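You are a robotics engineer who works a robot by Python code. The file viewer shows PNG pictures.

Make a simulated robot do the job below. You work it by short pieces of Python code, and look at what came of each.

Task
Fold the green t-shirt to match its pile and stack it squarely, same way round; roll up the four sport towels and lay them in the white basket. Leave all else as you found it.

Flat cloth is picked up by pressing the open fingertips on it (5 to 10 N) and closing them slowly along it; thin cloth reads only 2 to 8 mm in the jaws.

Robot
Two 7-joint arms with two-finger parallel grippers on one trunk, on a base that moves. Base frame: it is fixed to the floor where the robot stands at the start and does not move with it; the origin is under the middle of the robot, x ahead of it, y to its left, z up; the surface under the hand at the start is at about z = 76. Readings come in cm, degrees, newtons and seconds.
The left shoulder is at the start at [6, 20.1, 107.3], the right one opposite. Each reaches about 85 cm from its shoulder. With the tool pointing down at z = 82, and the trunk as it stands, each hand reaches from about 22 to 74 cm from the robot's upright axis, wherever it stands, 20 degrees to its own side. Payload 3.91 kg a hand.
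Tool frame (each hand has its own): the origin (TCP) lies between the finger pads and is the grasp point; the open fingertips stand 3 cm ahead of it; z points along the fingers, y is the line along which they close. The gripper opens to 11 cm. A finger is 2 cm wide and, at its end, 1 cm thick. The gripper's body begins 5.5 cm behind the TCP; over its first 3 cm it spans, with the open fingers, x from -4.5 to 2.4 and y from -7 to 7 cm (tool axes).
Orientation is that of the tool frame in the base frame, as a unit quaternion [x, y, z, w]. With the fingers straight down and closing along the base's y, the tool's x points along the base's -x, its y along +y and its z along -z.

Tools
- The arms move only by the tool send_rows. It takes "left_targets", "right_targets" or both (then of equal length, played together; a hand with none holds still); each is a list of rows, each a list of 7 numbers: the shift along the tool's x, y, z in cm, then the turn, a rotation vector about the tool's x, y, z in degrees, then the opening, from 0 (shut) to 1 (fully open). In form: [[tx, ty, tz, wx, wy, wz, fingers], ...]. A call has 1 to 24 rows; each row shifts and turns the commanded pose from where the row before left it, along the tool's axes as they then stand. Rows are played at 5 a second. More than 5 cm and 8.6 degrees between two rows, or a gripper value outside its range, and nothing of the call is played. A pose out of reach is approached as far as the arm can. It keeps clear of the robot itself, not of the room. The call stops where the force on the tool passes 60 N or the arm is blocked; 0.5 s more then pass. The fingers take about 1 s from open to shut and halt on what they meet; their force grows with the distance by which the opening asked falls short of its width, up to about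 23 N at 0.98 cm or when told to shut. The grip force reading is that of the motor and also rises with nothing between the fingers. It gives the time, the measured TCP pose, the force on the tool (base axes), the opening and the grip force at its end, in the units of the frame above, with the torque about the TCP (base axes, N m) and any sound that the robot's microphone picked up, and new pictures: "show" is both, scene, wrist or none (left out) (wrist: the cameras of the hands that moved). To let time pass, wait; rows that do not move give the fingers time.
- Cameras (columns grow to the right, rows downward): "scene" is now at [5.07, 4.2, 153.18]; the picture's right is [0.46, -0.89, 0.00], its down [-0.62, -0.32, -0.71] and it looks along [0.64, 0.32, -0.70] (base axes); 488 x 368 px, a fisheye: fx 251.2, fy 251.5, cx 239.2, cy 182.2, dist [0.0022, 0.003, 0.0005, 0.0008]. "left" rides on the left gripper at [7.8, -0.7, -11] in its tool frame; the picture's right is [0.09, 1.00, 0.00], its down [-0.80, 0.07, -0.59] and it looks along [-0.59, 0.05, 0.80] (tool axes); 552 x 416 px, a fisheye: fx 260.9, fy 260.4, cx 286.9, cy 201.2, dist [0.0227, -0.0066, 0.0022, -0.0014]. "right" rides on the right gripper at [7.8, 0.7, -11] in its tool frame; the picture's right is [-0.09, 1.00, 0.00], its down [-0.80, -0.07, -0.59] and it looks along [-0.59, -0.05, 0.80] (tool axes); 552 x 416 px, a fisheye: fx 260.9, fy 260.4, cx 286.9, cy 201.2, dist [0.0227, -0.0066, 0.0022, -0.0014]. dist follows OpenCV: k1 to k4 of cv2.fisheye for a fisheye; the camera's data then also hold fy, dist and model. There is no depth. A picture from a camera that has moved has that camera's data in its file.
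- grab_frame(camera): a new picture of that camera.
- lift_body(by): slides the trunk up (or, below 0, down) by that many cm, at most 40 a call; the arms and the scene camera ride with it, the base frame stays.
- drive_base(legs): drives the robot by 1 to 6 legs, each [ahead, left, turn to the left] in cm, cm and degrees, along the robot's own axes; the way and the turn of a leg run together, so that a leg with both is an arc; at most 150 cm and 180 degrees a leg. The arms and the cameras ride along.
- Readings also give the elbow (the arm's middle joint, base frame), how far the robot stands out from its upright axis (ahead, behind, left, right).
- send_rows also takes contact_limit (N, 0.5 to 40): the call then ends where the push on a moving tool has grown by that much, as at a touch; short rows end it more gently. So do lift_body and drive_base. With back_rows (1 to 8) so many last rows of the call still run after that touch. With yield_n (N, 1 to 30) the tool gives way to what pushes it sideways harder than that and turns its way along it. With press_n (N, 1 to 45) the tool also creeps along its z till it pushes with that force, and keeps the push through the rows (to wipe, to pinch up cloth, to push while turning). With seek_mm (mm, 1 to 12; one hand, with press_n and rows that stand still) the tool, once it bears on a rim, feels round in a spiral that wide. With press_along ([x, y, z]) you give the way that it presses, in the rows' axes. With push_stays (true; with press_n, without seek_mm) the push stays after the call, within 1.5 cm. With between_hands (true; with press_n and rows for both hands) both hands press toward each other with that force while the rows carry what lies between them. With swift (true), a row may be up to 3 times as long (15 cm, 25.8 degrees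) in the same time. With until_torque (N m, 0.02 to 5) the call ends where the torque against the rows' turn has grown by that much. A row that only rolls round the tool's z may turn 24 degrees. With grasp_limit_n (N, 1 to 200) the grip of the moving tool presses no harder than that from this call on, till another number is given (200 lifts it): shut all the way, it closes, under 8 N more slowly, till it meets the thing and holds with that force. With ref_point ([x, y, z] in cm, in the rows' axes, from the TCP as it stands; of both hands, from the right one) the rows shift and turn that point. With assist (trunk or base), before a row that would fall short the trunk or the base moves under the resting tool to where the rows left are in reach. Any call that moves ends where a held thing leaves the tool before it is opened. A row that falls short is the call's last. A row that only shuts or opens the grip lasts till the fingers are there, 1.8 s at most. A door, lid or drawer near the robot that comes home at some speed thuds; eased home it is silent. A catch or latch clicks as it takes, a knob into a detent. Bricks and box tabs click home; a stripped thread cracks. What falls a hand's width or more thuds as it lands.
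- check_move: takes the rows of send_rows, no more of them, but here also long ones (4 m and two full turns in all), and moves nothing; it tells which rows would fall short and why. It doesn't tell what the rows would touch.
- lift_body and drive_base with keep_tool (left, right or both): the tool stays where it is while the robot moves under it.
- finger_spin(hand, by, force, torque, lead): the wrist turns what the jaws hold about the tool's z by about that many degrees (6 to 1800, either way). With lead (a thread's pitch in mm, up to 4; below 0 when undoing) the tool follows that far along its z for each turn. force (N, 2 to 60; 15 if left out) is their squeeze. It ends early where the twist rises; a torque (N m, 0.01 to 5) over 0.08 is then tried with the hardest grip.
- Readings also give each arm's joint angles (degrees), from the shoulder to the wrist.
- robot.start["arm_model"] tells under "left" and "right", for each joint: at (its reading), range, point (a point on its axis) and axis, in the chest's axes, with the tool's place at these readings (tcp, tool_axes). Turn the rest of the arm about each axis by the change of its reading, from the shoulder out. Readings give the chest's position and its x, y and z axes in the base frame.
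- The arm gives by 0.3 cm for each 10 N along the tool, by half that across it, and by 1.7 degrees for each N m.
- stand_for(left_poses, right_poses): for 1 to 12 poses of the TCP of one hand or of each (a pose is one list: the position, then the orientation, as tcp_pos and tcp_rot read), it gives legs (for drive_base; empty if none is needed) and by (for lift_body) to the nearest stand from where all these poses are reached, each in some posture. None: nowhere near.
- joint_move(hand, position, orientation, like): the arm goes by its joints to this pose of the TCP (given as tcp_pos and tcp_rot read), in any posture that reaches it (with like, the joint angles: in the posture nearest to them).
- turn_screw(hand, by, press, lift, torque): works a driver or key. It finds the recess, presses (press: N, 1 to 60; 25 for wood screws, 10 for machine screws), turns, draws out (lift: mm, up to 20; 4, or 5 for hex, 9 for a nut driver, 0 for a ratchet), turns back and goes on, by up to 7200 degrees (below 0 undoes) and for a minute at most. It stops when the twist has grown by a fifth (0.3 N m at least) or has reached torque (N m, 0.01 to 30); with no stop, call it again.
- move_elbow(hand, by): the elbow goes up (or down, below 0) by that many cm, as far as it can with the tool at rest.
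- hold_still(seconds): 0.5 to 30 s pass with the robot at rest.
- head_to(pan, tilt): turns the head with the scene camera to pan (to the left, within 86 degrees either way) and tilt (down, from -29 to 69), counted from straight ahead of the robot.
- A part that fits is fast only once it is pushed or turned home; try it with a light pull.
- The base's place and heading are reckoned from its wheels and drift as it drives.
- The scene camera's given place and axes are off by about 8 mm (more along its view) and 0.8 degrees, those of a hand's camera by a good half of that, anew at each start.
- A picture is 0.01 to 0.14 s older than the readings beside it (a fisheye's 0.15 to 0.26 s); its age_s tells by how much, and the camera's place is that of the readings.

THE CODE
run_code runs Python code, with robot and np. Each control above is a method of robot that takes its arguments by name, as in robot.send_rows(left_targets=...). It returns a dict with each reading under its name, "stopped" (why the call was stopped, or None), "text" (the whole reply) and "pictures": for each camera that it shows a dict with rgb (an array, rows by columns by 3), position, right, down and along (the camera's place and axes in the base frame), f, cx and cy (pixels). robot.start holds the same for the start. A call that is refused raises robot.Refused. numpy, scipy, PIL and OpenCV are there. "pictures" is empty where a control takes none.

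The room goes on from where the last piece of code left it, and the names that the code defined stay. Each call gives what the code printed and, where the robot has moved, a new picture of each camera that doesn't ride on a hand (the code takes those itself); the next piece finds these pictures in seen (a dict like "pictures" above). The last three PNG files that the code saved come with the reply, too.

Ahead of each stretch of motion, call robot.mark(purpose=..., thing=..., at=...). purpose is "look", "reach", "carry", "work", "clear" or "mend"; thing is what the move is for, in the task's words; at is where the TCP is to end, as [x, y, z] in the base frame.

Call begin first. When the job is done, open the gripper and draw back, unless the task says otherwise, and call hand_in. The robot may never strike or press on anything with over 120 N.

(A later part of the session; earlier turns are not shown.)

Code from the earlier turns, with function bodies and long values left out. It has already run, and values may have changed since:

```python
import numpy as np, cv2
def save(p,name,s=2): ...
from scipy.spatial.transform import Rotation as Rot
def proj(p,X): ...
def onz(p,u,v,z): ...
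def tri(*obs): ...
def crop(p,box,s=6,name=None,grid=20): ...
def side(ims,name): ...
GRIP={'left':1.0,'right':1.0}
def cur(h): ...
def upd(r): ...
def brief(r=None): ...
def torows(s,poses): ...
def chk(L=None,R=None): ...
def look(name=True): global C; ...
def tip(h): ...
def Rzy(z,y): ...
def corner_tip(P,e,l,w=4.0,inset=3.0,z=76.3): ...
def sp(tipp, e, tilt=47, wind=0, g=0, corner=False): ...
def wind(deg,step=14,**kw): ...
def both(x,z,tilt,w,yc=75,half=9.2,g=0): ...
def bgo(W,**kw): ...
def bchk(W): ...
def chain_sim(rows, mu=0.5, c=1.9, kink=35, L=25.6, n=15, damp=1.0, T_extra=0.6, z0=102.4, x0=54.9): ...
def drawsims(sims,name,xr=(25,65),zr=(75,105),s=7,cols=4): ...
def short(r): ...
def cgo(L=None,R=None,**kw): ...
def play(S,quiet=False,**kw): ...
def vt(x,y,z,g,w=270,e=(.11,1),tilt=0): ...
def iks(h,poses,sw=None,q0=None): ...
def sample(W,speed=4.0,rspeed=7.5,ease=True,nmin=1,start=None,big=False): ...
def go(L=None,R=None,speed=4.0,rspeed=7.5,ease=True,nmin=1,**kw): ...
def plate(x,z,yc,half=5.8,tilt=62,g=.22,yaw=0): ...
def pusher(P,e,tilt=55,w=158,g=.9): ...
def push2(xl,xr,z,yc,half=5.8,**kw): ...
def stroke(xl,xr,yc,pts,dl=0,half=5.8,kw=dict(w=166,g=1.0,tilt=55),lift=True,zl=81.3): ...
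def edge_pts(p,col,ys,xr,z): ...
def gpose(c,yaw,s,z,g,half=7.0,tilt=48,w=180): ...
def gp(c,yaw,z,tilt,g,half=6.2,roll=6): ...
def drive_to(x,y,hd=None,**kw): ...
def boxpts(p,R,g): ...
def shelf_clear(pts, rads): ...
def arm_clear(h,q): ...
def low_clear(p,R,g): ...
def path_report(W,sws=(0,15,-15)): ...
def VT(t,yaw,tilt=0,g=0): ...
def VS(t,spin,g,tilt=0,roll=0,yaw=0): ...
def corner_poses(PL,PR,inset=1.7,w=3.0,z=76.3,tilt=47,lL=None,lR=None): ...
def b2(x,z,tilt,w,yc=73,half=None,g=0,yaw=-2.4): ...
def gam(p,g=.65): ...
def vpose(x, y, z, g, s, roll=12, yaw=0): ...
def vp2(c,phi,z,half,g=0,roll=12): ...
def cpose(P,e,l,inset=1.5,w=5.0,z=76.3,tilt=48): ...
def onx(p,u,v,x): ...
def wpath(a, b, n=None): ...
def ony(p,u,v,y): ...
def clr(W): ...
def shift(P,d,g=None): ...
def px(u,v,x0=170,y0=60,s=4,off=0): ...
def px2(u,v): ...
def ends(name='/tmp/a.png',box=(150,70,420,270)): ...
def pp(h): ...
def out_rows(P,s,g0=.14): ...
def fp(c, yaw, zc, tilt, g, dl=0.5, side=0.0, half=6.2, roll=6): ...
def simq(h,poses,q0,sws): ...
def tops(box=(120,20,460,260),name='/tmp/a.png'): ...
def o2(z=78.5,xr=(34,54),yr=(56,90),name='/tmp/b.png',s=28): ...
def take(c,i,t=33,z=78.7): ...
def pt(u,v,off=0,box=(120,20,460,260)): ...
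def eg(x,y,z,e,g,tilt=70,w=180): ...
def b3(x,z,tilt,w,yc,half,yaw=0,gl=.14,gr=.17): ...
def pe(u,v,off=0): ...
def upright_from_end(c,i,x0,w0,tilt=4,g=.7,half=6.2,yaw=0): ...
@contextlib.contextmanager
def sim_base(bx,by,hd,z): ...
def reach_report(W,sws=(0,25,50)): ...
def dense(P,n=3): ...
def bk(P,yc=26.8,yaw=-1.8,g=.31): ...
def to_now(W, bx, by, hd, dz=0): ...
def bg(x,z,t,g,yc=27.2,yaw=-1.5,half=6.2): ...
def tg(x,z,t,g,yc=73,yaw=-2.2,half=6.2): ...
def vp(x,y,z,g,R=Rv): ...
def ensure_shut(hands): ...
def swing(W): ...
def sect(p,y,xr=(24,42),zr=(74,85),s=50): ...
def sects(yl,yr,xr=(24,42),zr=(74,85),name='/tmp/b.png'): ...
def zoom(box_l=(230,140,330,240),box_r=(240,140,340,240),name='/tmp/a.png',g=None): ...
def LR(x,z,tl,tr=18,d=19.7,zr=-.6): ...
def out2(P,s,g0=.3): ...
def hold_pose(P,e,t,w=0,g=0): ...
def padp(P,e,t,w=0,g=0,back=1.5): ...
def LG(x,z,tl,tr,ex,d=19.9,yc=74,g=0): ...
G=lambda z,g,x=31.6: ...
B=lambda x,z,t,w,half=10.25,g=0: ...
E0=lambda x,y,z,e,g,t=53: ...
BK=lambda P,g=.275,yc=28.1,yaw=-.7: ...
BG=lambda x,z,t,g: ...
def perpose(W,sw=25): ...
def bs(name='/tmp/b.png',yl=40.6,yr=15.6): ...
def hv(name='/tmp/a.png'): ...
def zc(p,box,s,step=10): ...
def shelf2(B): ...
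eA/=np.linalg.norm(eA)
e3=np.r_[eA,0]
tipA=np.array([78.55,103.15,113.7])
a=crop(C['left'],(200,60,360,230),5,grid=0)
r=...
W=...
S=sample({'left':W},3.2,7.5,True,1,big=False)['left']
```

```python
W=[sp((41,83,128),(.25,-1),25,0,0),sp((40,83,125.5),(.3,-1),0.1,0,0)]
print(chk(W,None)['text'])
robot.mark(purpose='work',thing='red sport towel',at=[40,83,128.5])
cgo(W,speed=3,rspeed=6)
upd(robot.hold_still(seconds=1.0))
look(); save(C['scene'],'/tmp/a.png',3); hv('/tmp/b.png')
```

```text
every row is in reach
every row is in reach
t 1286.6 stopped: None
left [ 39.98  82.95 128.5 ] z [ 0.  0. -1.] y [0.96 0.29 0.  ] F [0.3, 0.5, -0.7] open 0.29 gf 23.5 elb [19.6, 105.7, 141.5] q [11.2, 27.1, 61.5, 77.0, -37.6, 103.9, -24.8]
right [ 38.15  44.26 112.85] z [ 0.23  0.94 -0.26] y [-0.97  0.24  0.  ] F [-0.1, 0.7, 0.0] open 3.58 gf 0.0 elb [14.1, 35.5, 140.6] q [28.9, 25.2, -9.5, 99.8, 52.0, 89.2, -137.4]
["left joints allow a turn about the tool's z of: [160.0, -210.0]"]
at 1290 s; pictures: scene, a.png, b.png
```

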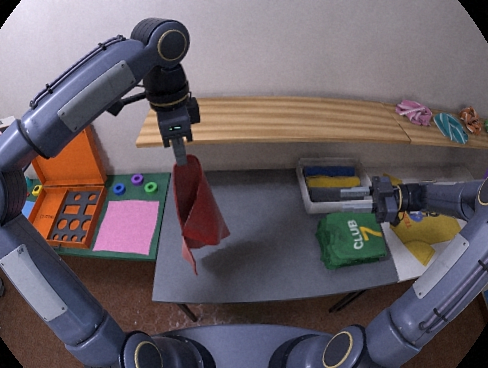

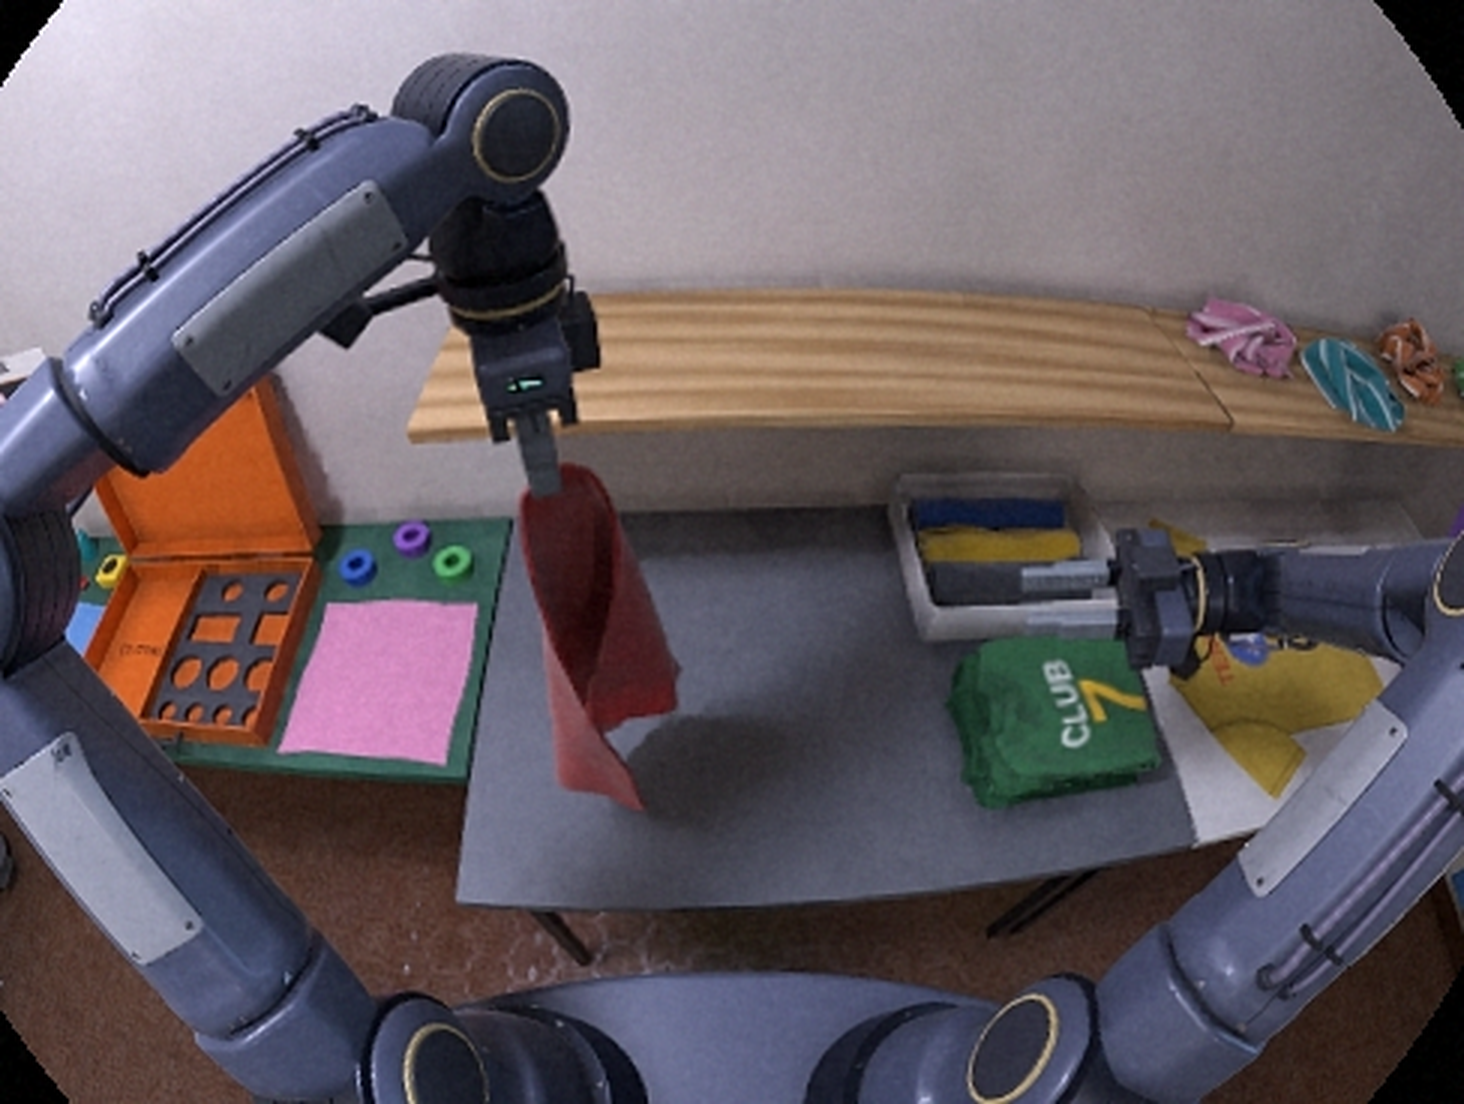

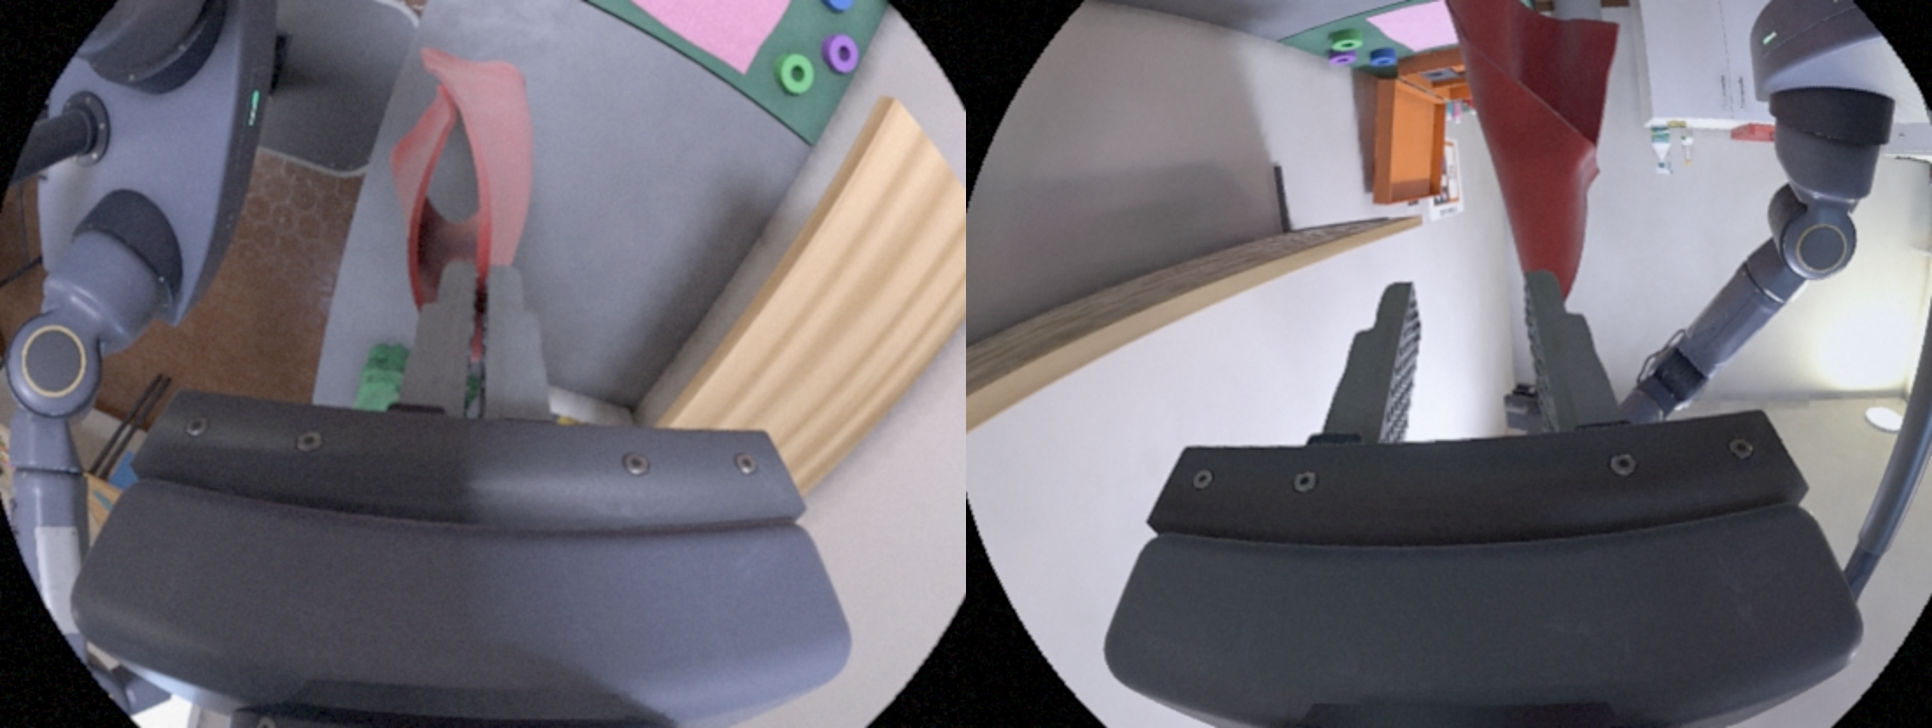

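```python
side([zc(gam(C['scene']),(165,145,240,280),7),zc(gam(C['right']),(270,0,380,180),5),zc(gam(C['left'],1.3),(210,15,320,190),5)],'/tmp/a.png')
print([ (j['range']) for j in robot.start['arm_model']['left']['joints']] if 'joints' in robot.start['arm_model']['left'] else robot.start['arm_model']['left'])
for P,e,t in [((40,88,125.5),(.3,-1),-25),((40,92,124),(.3,-1),-35),((42,90,125),(-.3,-1),-35),((44,90,125),(-.6,-.8),-35),((44,88,125),(-.3,-1),-45),((44,92,124),(0,-1),-40)]:
    rr=robot.check_move(left_targets=torows(cur('left'),[sp(P,e,t,0,0)])); print(P,e,t,rr['text'][:140])
```

```text
{'at': [26.21, -10.72, 13.62, 73.99, -18.3, 110.88, -20.08], 'range': [[-129.0, 129.0], [-84.0, 118.0], [-147.0, 147.0], [2.0, 152.0], [-164.0, 164.0], [-115.0, 115.0], [-172.0, 172.0]], 'point': [[5.92, 14.54, -15.08], [5.91, 20.04, 0.05], [4.21, 22.67, 9.69], [0.24, 28.79, 32.2], [9.0, 32.0, 35.76], [27.61, 38.81, 43.34], [27.61, 38.82, 36.34]], 'axis': [[-0.0008, 0.342, 0.9397], [-0.4415, 0.843, -0.3072], [0.1677, -0.2589, -0.9513], [-0.2214, 0.9304, -0.2922], [-0.8772, -0.3209, -0.3572], [-0.344, 0.939, 0.0012], [-0.0004, -0.0014, 1.0]], 'slides': [False, False, False, False, False, False, False], 'tcp': [27.62, 38.83, 22.84], 'tool_axes': [[-1.0, -0.0008, -0.0004], [-0.0008, 1.0, 0.0014], [0.0004, 0.0014, -1.0]]}
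(40, 88, 125.5) (0.3, -1) -25 every row is in reach
(40, 92, 124) (0.3, -1) -35 every row is in reach
(42, 90, 125) (-0.3, -1) -35 every row is in reach
(44, 90, 125) (-0.6, -0.8) -35 every row is in reach
(44, 88, 125) (-0.3, -1) -45 every row is in reach
(44, 92, 124) (0, -1) -40 every row is in reach
at 1296 s; pictures: scene, a.png
```

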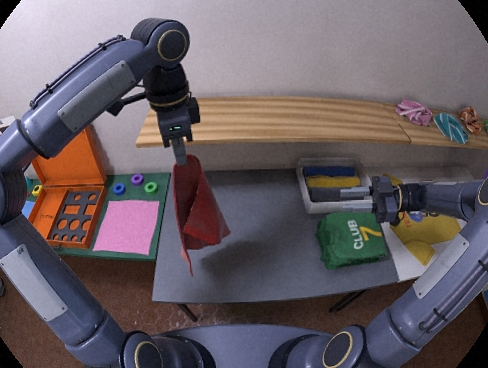

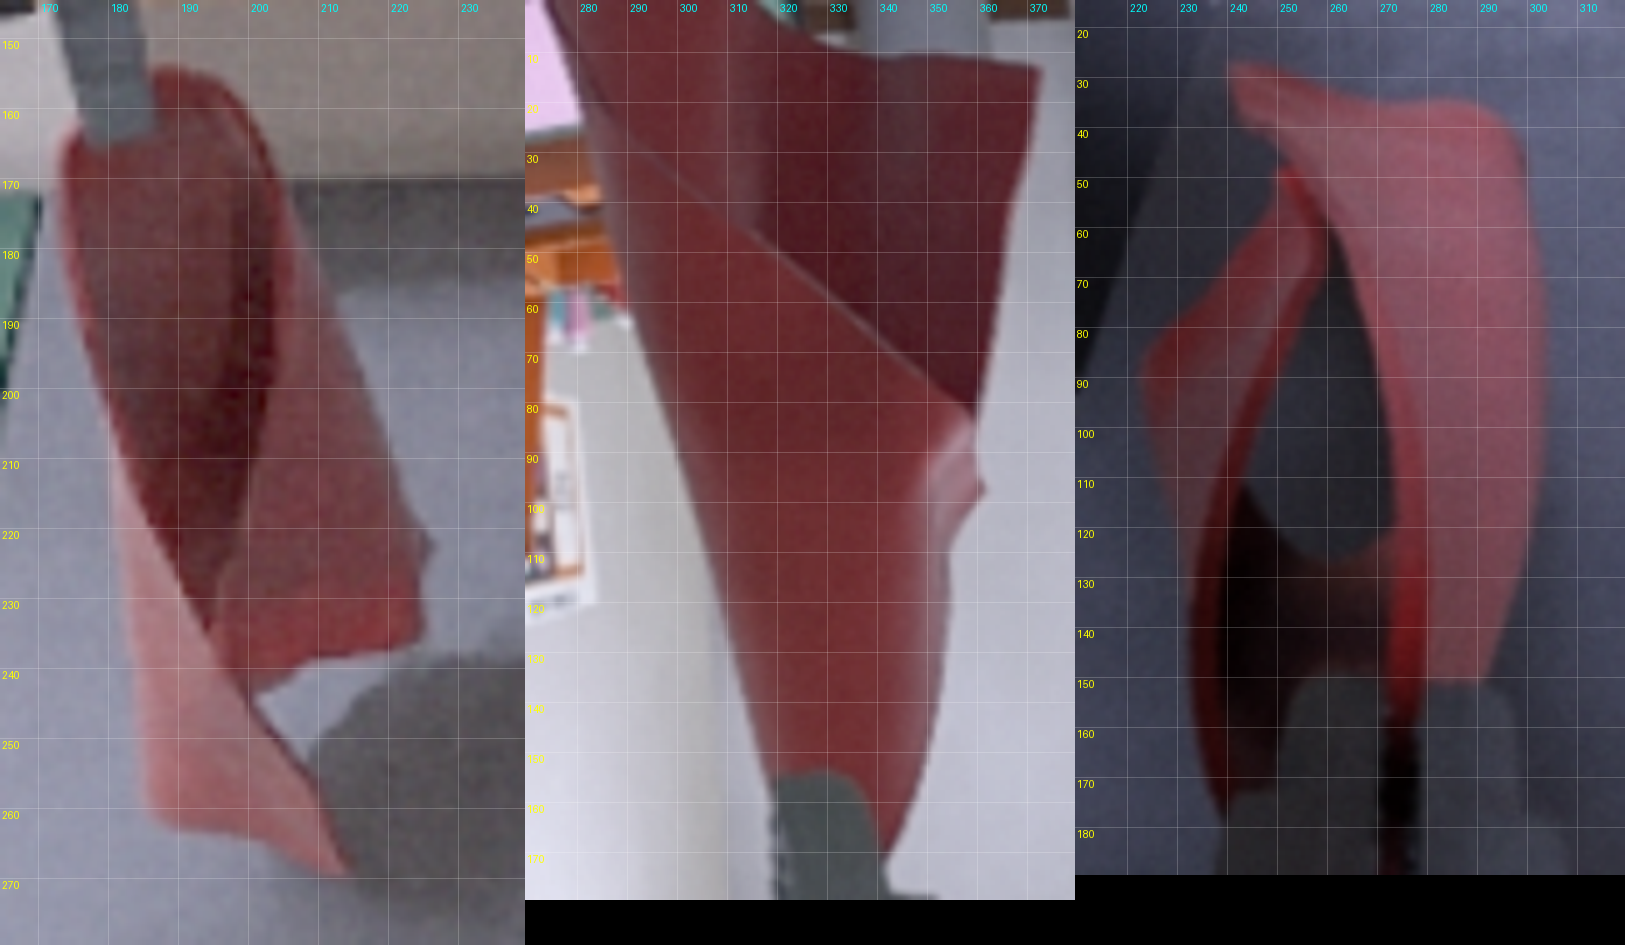

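```python
W=[sp((42,90,125),(.1,-1),-38,0,0)]
robot.mark(purpose='work',thing='red sport towel',at=[42,88,127.5])
cgo(W,speed=3,rspeed=6)
upd(robot.hold_still(seconds=1.0))
look(); save(C['scene'],'/tmp/a.png',3); hv('/tmp/b.png')
```

```text
t 1298.5 stopped: None
left [ 42.28  88.21 127.19] z [-0.07  0.61 -0.79] y [ 0.99  0.1  -0.  ] F [1.9, -0.8, -1.5] open 0.29 gf 23.2 elb [19.5, 95.9, 144.2] q [-24.9, 30.2, 10.8, 73.6, -49.7, 115.1, -50.2]
right [ 38.16  44.24 112.85] z [ 0.23  0.94 -0.26] y [-0.97  0.24  0.  ] F [0.1, 0.7, 0.2] open 3.58 gf 0.1 elb [14.1, 35.4, 140.6] q [28.9, 25.2, -9.5, 99.8, 52.0, 89.2, -137.4]
["left joints allow a turn about the tool's z of: [120.0, -300.0]"]
at 1302 s; pictures: scene, a.png, b.png
```

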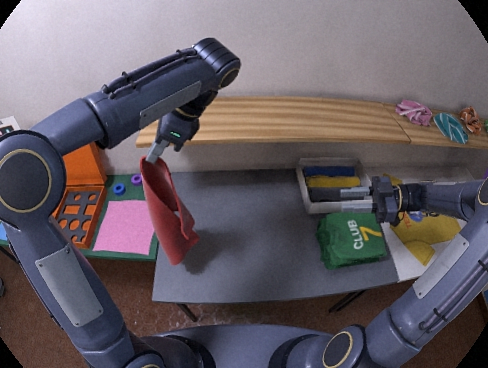

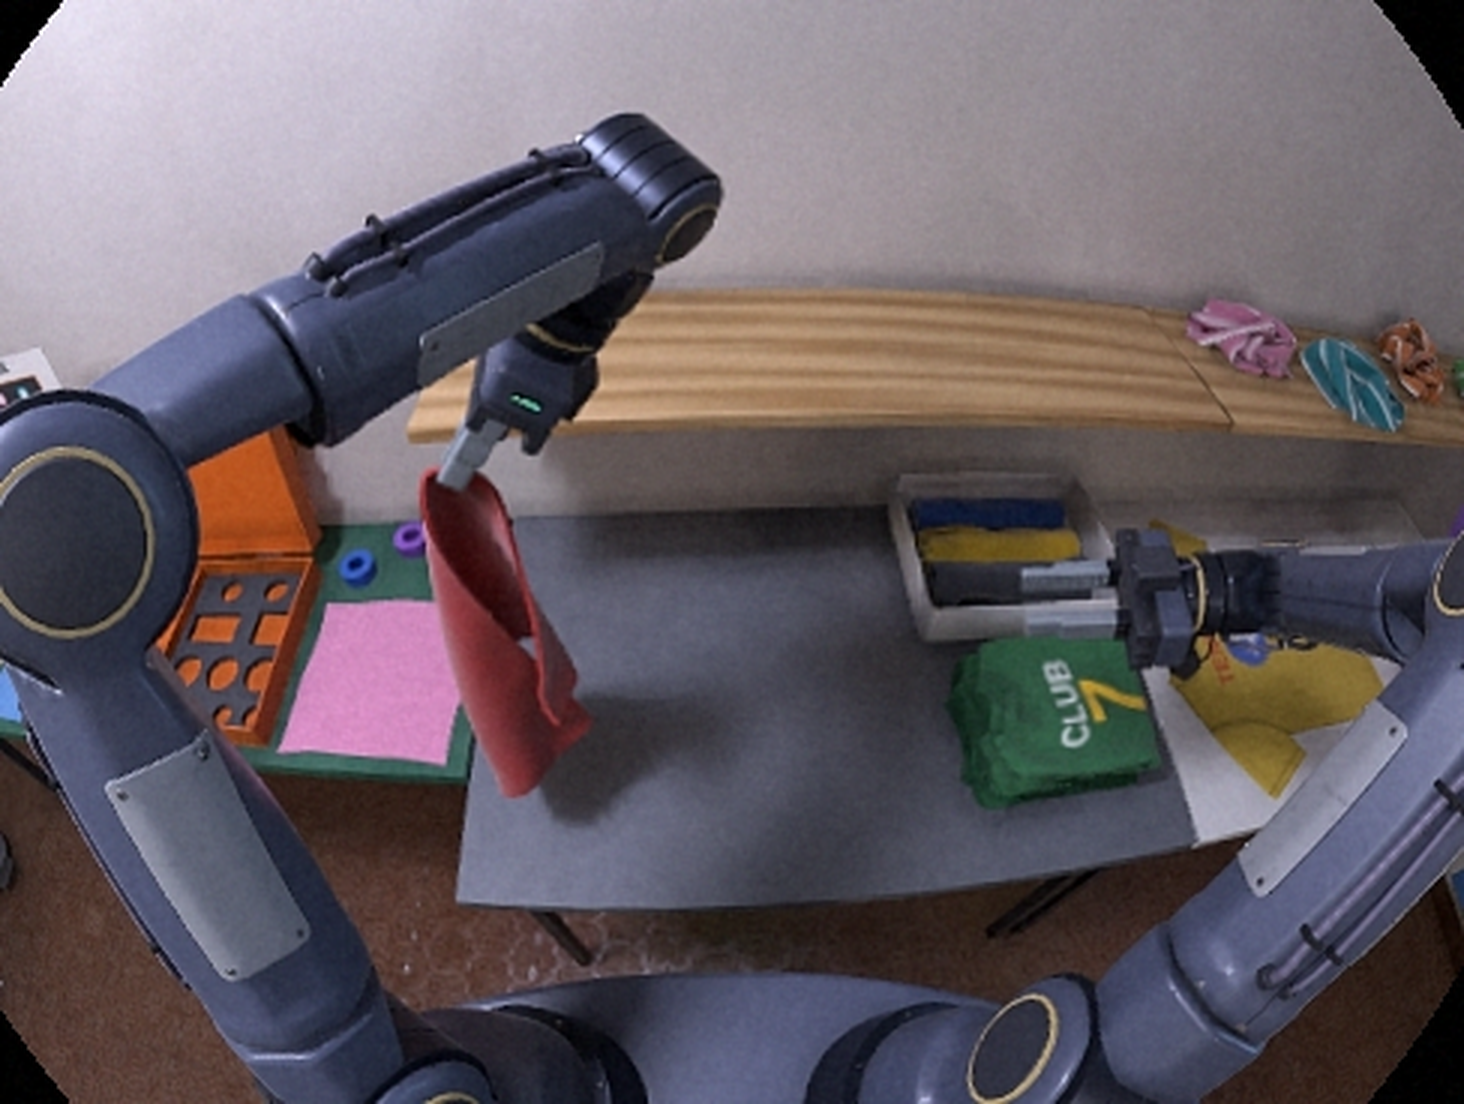

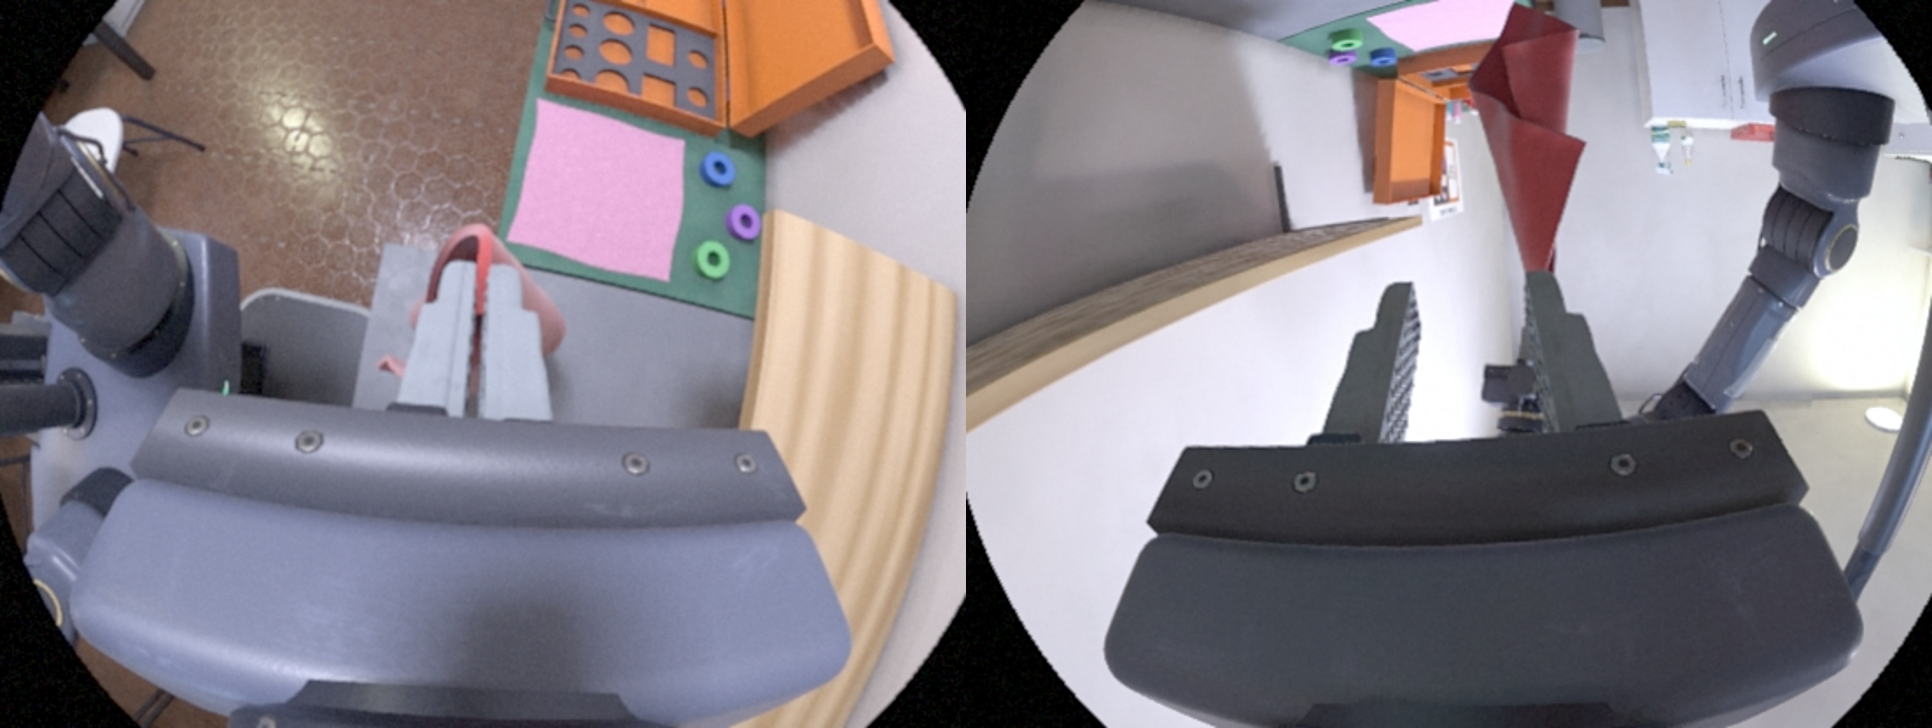

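```python
side([zc(gam(C['scene']),(135,150,210,275),8),zc(gam(C['right']),(275,0,370,165),6),zc(gam(C['left'],1.3),(205,120,335,230),5)],'/tmp/a.png')
```

```text
at 1302 s; pictures: a.png
```

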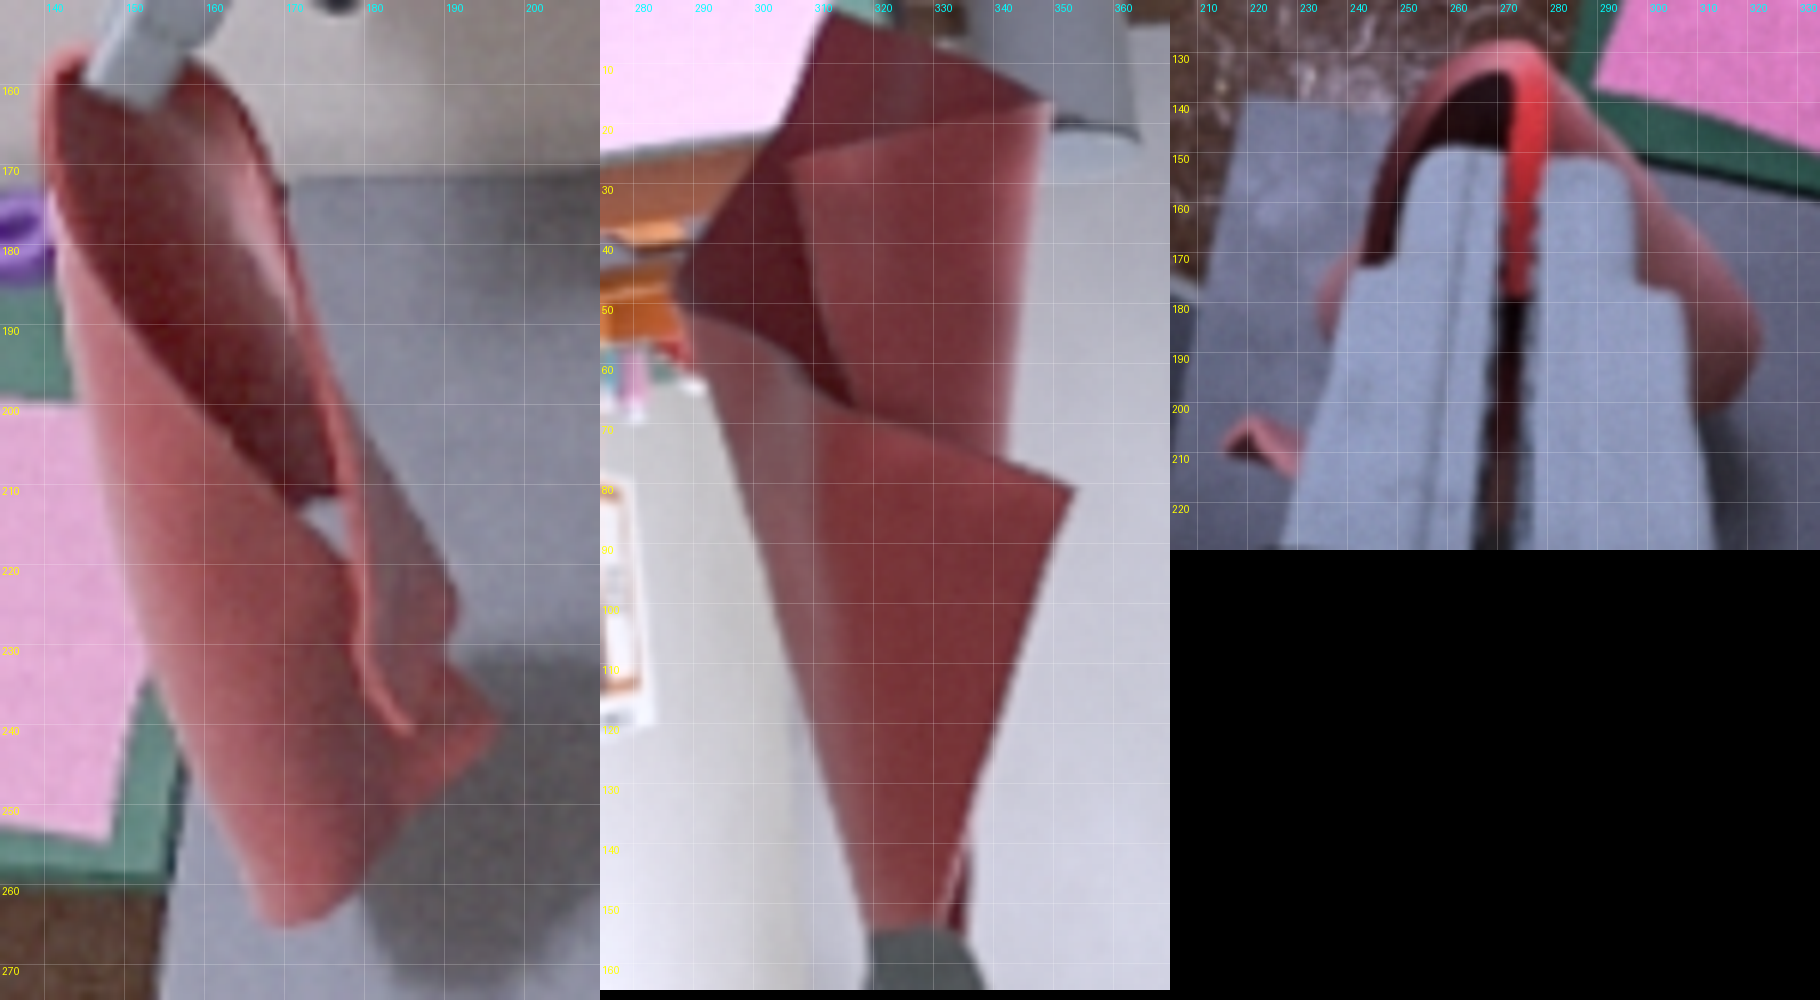

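```python
cn,er=tri((C['scene'],185.5,241),(C['right'],353.8,80.7),(C['left'],215.5,210)); print(cn,er)
print(tri((C['right'],353.8,80.7),(C['left'],215.5,210)))
print('long-edge corner',tri((C['scene'],197,239),(C['right'],306,26)))
# the edges: intersect rays with the other camera's curve
def match(p,uv,q,curve):
    best=None
    for (a,b),(c,d) in zip(curve[:-1],curve[1:]):
        for s in np.linspace(0,1,20):
            X,e=tri((p,*uv),(q,a+(c-a)*s,b+(d-b)*s))
            if best is None or e[0]<best[1]: best=(np.round(X,1),round(e[0],2))
    return best
se=[(185.5,241),(182,237),(180,230),(179.5,218),(177,205),(173,192),(170,180),(167,168)]
for uv in [(351,88),(348,98),(343,115),(338,132)]: print('short',match(C['right'],uv,C['scene'],se))
le=[(215.5,210),(221,207),(226,211),(230,213)]
for uv in [(348,78.5),(341,76),(335,73.5)]: print('long',match(C['right'],uv,C['left'],le))
```

```text
[ 34.47  85.66 103.71] [0.3820481463339965, 0.5215334226661004, 0.1908914483055274]
(array([ 34.65,  85.73, 103.93]), [0.3167676198980103, 0.3167676198980131])
long-edge corner (array([42.47, 84.82, 91.4 ]), [0.9374691313099988, 0.9374691313100065])
short (array([ 35.6,  86.6, 105.3]), 0.02)
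short (array([ 36.4,  86.5, 107.3]), 0.0)
short (array([ 37.6,  86.2, 110.8]), 0.03)
short (array([ 38.8,  86.4, 114.3]), 0.0)
long (array([ 36.1,  85.8, 103.4]), 0.01)
long (array([ 36.9,  85.6, 102.9]), 0.55)
long (array([ 37.4,  85.5, 102.4]), 1.16)
at 1302 s; pictures: none, as the robot has not moved
```

```python
rel=np.array([34.6,85.7,103.8])-tip('left'); print(rel)
def pair(P,rot,phi,lean_r=110,lean=-38):
    Rz=Rot.from_euler('z',rot,degrees=True); e=Rz.apply([.1,-1,0])[:2]
    L=sp(P,e,lean,0,0); c=np.array(P)+Rz.apply(rel); a=np.radians(phi); er=(np.cos(a),np.sin(a))
    b=Rz.apply([.93,.1,.36]); z=sp((0,0,0),er,lean_r)[1].apply([0,0,1])
    return L,[sp(c+2.7*b-7*z,er,lean_r,0,.33),sp(c+2.7*b,er,lean_r,0,.33)],c
for P,rot,phi in [((51,86,125),0,20),((51,86,124),15,35),((51,84,124),25,45),((50,86,123.5),35,50),((50,80,124),15,35),((50,90,124),35,50)]:
    L,Rr,c=pair(P,rot,phi)
    r1=robot.check_move(left_targets=torows(cur('left'),[L])); r2=robot.check_move(right_targets=torows(cur('right'),Rr))
    print(P,rot,phi,np.round(c,1),'|',r1['text'][:120],'|',r2['text'][:160])
```

```text
[ -7.55  -3.62 -20.48]
(51, 86, 125) 0 20 [ 43.5  82.4 104.5] | every row is in reach | right hand would fall short: row 1 (row 1: the arm would meet the robot's body; short by 1.6 cm and 3.0 degrees; another posture of the arm reaches the last pos
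(51, 86, 124) 15 35 [ 44.6  80.6 103.5] | left hand would fall short: row 1 (row 1: joint 6 at its end (1 is at the shoulder); short by 1.7 cm and 2.0 degrees; no | every row is in reach
(51, 84, 124) 25 45 [ 45.7  77.5 103.5] | left hand would fall short: row 1 (row 1: joint 6 at its end (1 is at the shoulder); short by 4.2 cm and 9.0 degrees; no | right hand would fall short: row 1, 2 (row 1: joint 2, 7 at its end (1 is at the shoulder); short by 3.8 cm and 6.0 degrees; another posture of the arm reaches 
(50, 86, 123.5) 35 50 [ 45.9  78.7 103. ] | left hand would fall short: row 1 (row 1: joint 6 at its end (1 is at the shoulder); short by 4.3 cm and 15.0 degrees; n | right hand would fall short: row 1, 2 (row 1: joint 2, 7 at its end (1 is at the shoulder); short by 2.4 cm and 4.0 degrees; another posture of the arm reaches 
(50, 80, 124) 15 35 [ 43.6  74.6 103.5] | left hand would fall short: row 1 (row 1: joint 6 at its end (1 is at the shoulder); short by 3.9 cm and 5.0 degrees; no | right hand would fall short: row 1 (row 1: the arm would meet the robot's body; short by 2.8 cm and 5.0 degrees; another posture of the arm reaches the last pos
(50, 90, 124) 35 50 [ 45.9  82.7 103.5] | left hand would fall short: row 1 (row 1: joint 6 at its end (1 is at the shoulder); short by 3.3 cm and 13.0 degrees; n | right hand would fall short: row 1, 2 (row 1: joint 2, 7 at its end (1 is at the shoulder); short by 5.2 cm and 6.0 degrees; another posture of the arm reaches
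at 1305 s; pictures: scene
```

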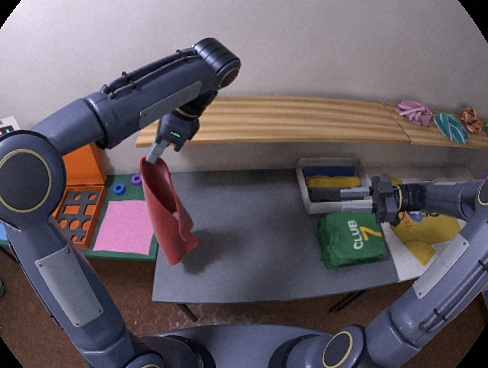

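```python
import itertools
for P,rot,phi,ll,lr in [((52,87,124),8,28,-36,108),((52,88,124),10,30,-35,105),((52,88,124),12,32,-33,105),((52,87,125),5,25,-37,105),((52,88,124),10,30,-35,95)]:
    L,Rr,c=pair(P,rot,phi,lr,ll)
    end=padp((44,65,114),(0.15,1),80)
    r1=robot.check_move(left_targets=torows(cur('left'),[L])); r2=robot.check_move(right_targets=torows(cur('right'),Rr+[padp((46,73,108),(.7,.7),98),end]))
    print(P,rot,phi,np.round(c,1),'|',r1['text'][:120],'|',r2['text'][:160])
```

```text
(52, 87, 124) 8 28 [ 45.   82.4 103.5] | every row is in reach | every row is in reach
(52, 88, 124) 10 30 [ 45.2  83.1 103.5] | every row is in reach | every row is in reach
(52, 88, 124) 12 32 [ 45.4  82.9 103.5] | every row is in reach | every row is in reach
(52, 87, 125) 5 25 [ 44.8  82.7 104.5] | every row is in reach | every row is in reach
(52, 88, 124) 10 30 [ 45.2  83.1 103.5] | every row is in reach | every row is in reach
at 1305 s; pictures: scene
```

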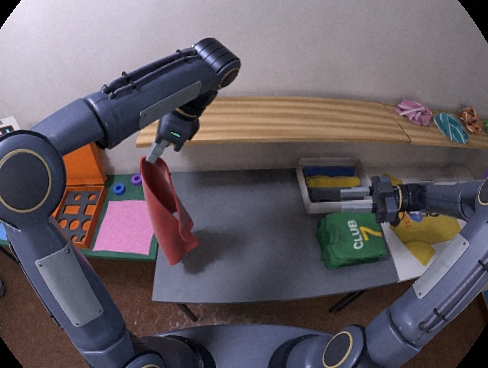

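```python
L,Rr,c=pair((52,88,124),10,30,105,-35)
robot.mark(purpose='reach',thing='red sport towel',at=list(np.round(Rr[0][0],1)))
cgo([L,L],[sp((39.5,66,106),(.62,.78),93,0,.33),Rr[0]],speed=3.5)
upd(robot.hold_still(seconds=1.0))
look(); save(C['scene'],'/tmp/a.png',3); hv('/tmp/b.png')
print([np.round(proj(C[k],c),1) for k in C])
```

```text
t 1311.5 stopped: None
left [ 52.43  86.41 126.52] z [-0.15  0.56 -0.82] y [0.96 0.27 0.01] F [1.9, -0.8, -1.6] open 0.29 gf 23.5 elb [25.61, 83.6, 138.3] q [-36.7, 54.5, -36.2, 36.7, -23.7, 115.3, -68.5]
right [ 39.2   78.98 101.84] z [0.84 0.48 0.25] y [-0.5   0.87 -0.  ] F [-0.9, 2.2, 0.3] open 3.58 gf 0.1 elb [23.3, 38.3, 92.3] q [43.4, 118.0, 50.8, 123.6, -56.3, -61.8, -91.5]
["left joints allow a turn about the tool's z of: [100.0, -260.0]", "right joints allow a turn about the tool's z of: [260.0, -150.0]"]
[array([197.4, 205.5]), array([216.5, 200. ]), array([296.8, 143.1])]
at 1315 s; pictures: scene, a.png, b.png
```

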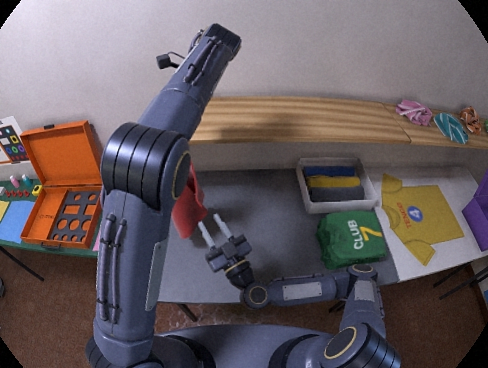

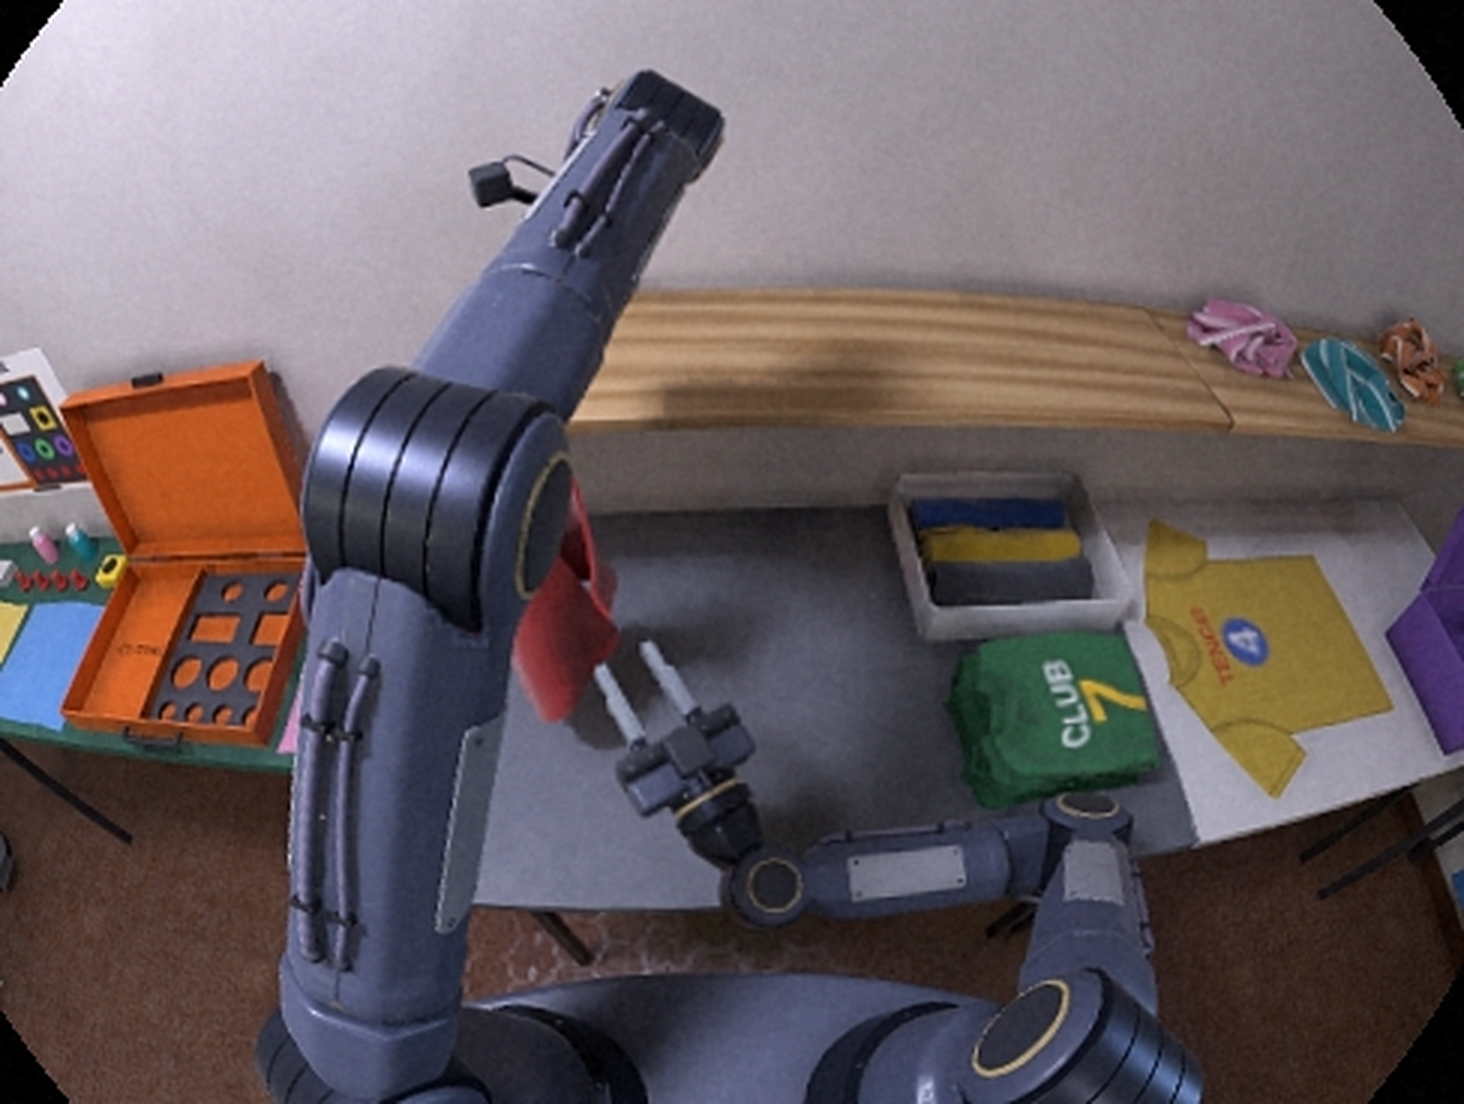

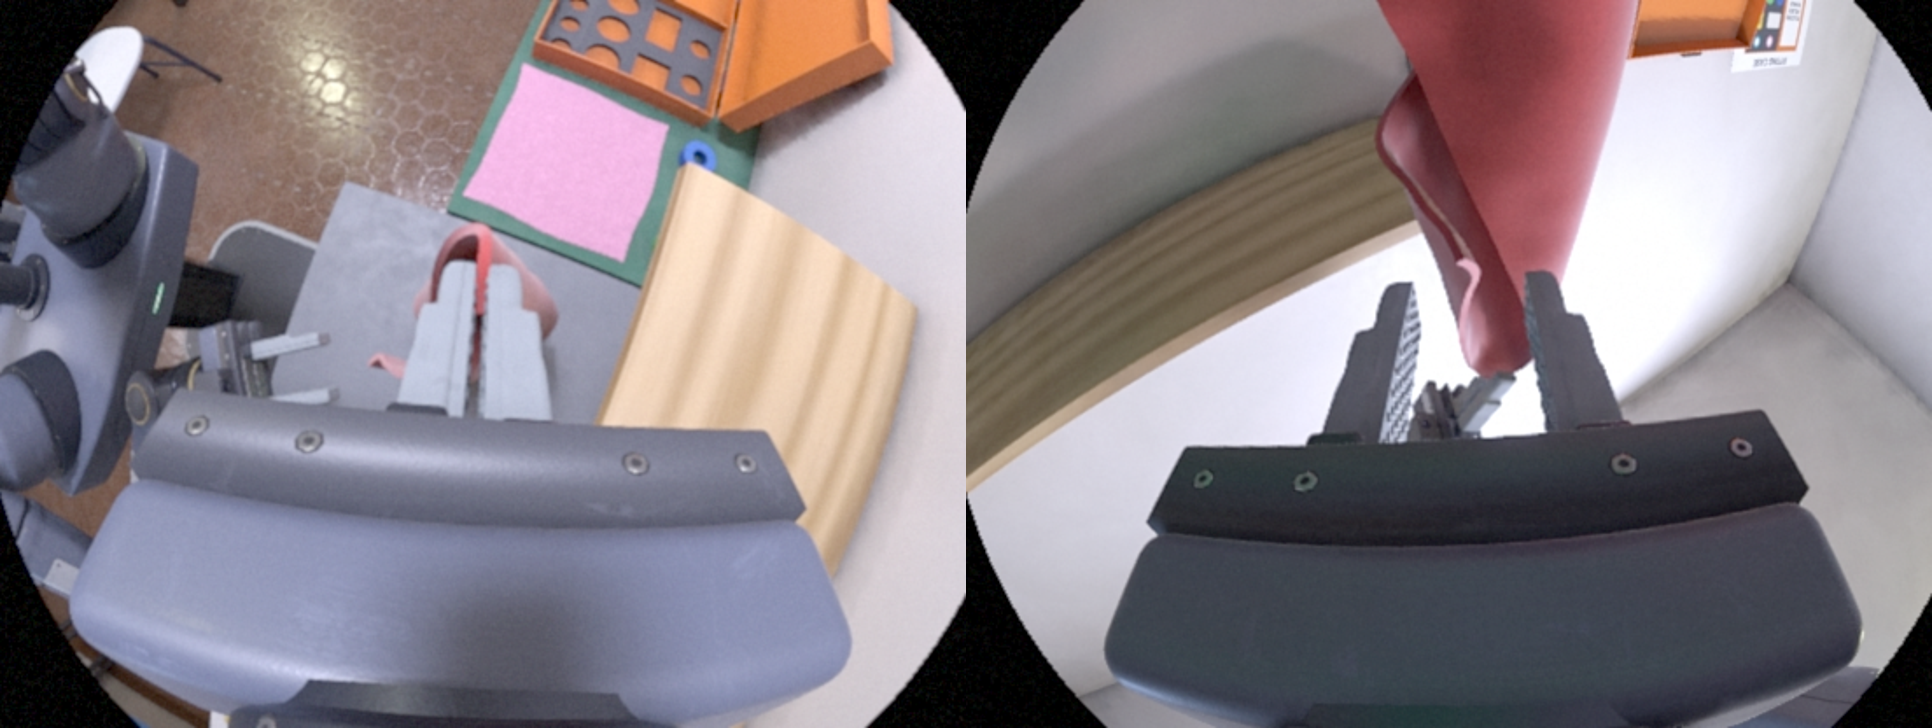

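```python
side([zc(gam(C['scene']),(180,170,230,230),12,5),zc(gam(C['right']),(230,60,340,220),5),zc(gam(C['left'],1.3),(170,180,240,235),10,5)],'/tmp/a.png')
cn,er=tri((C['right'],281,149.5),(C['left'],211.3,208)); print(cn,er, tip('right'))
```

```text
[ 44.83  81.66 103.16] [0.10855168758060471, 0.1085516875806092] [ 41.97  80.48 101.69]
at 1315 s; pictures: a.png
```

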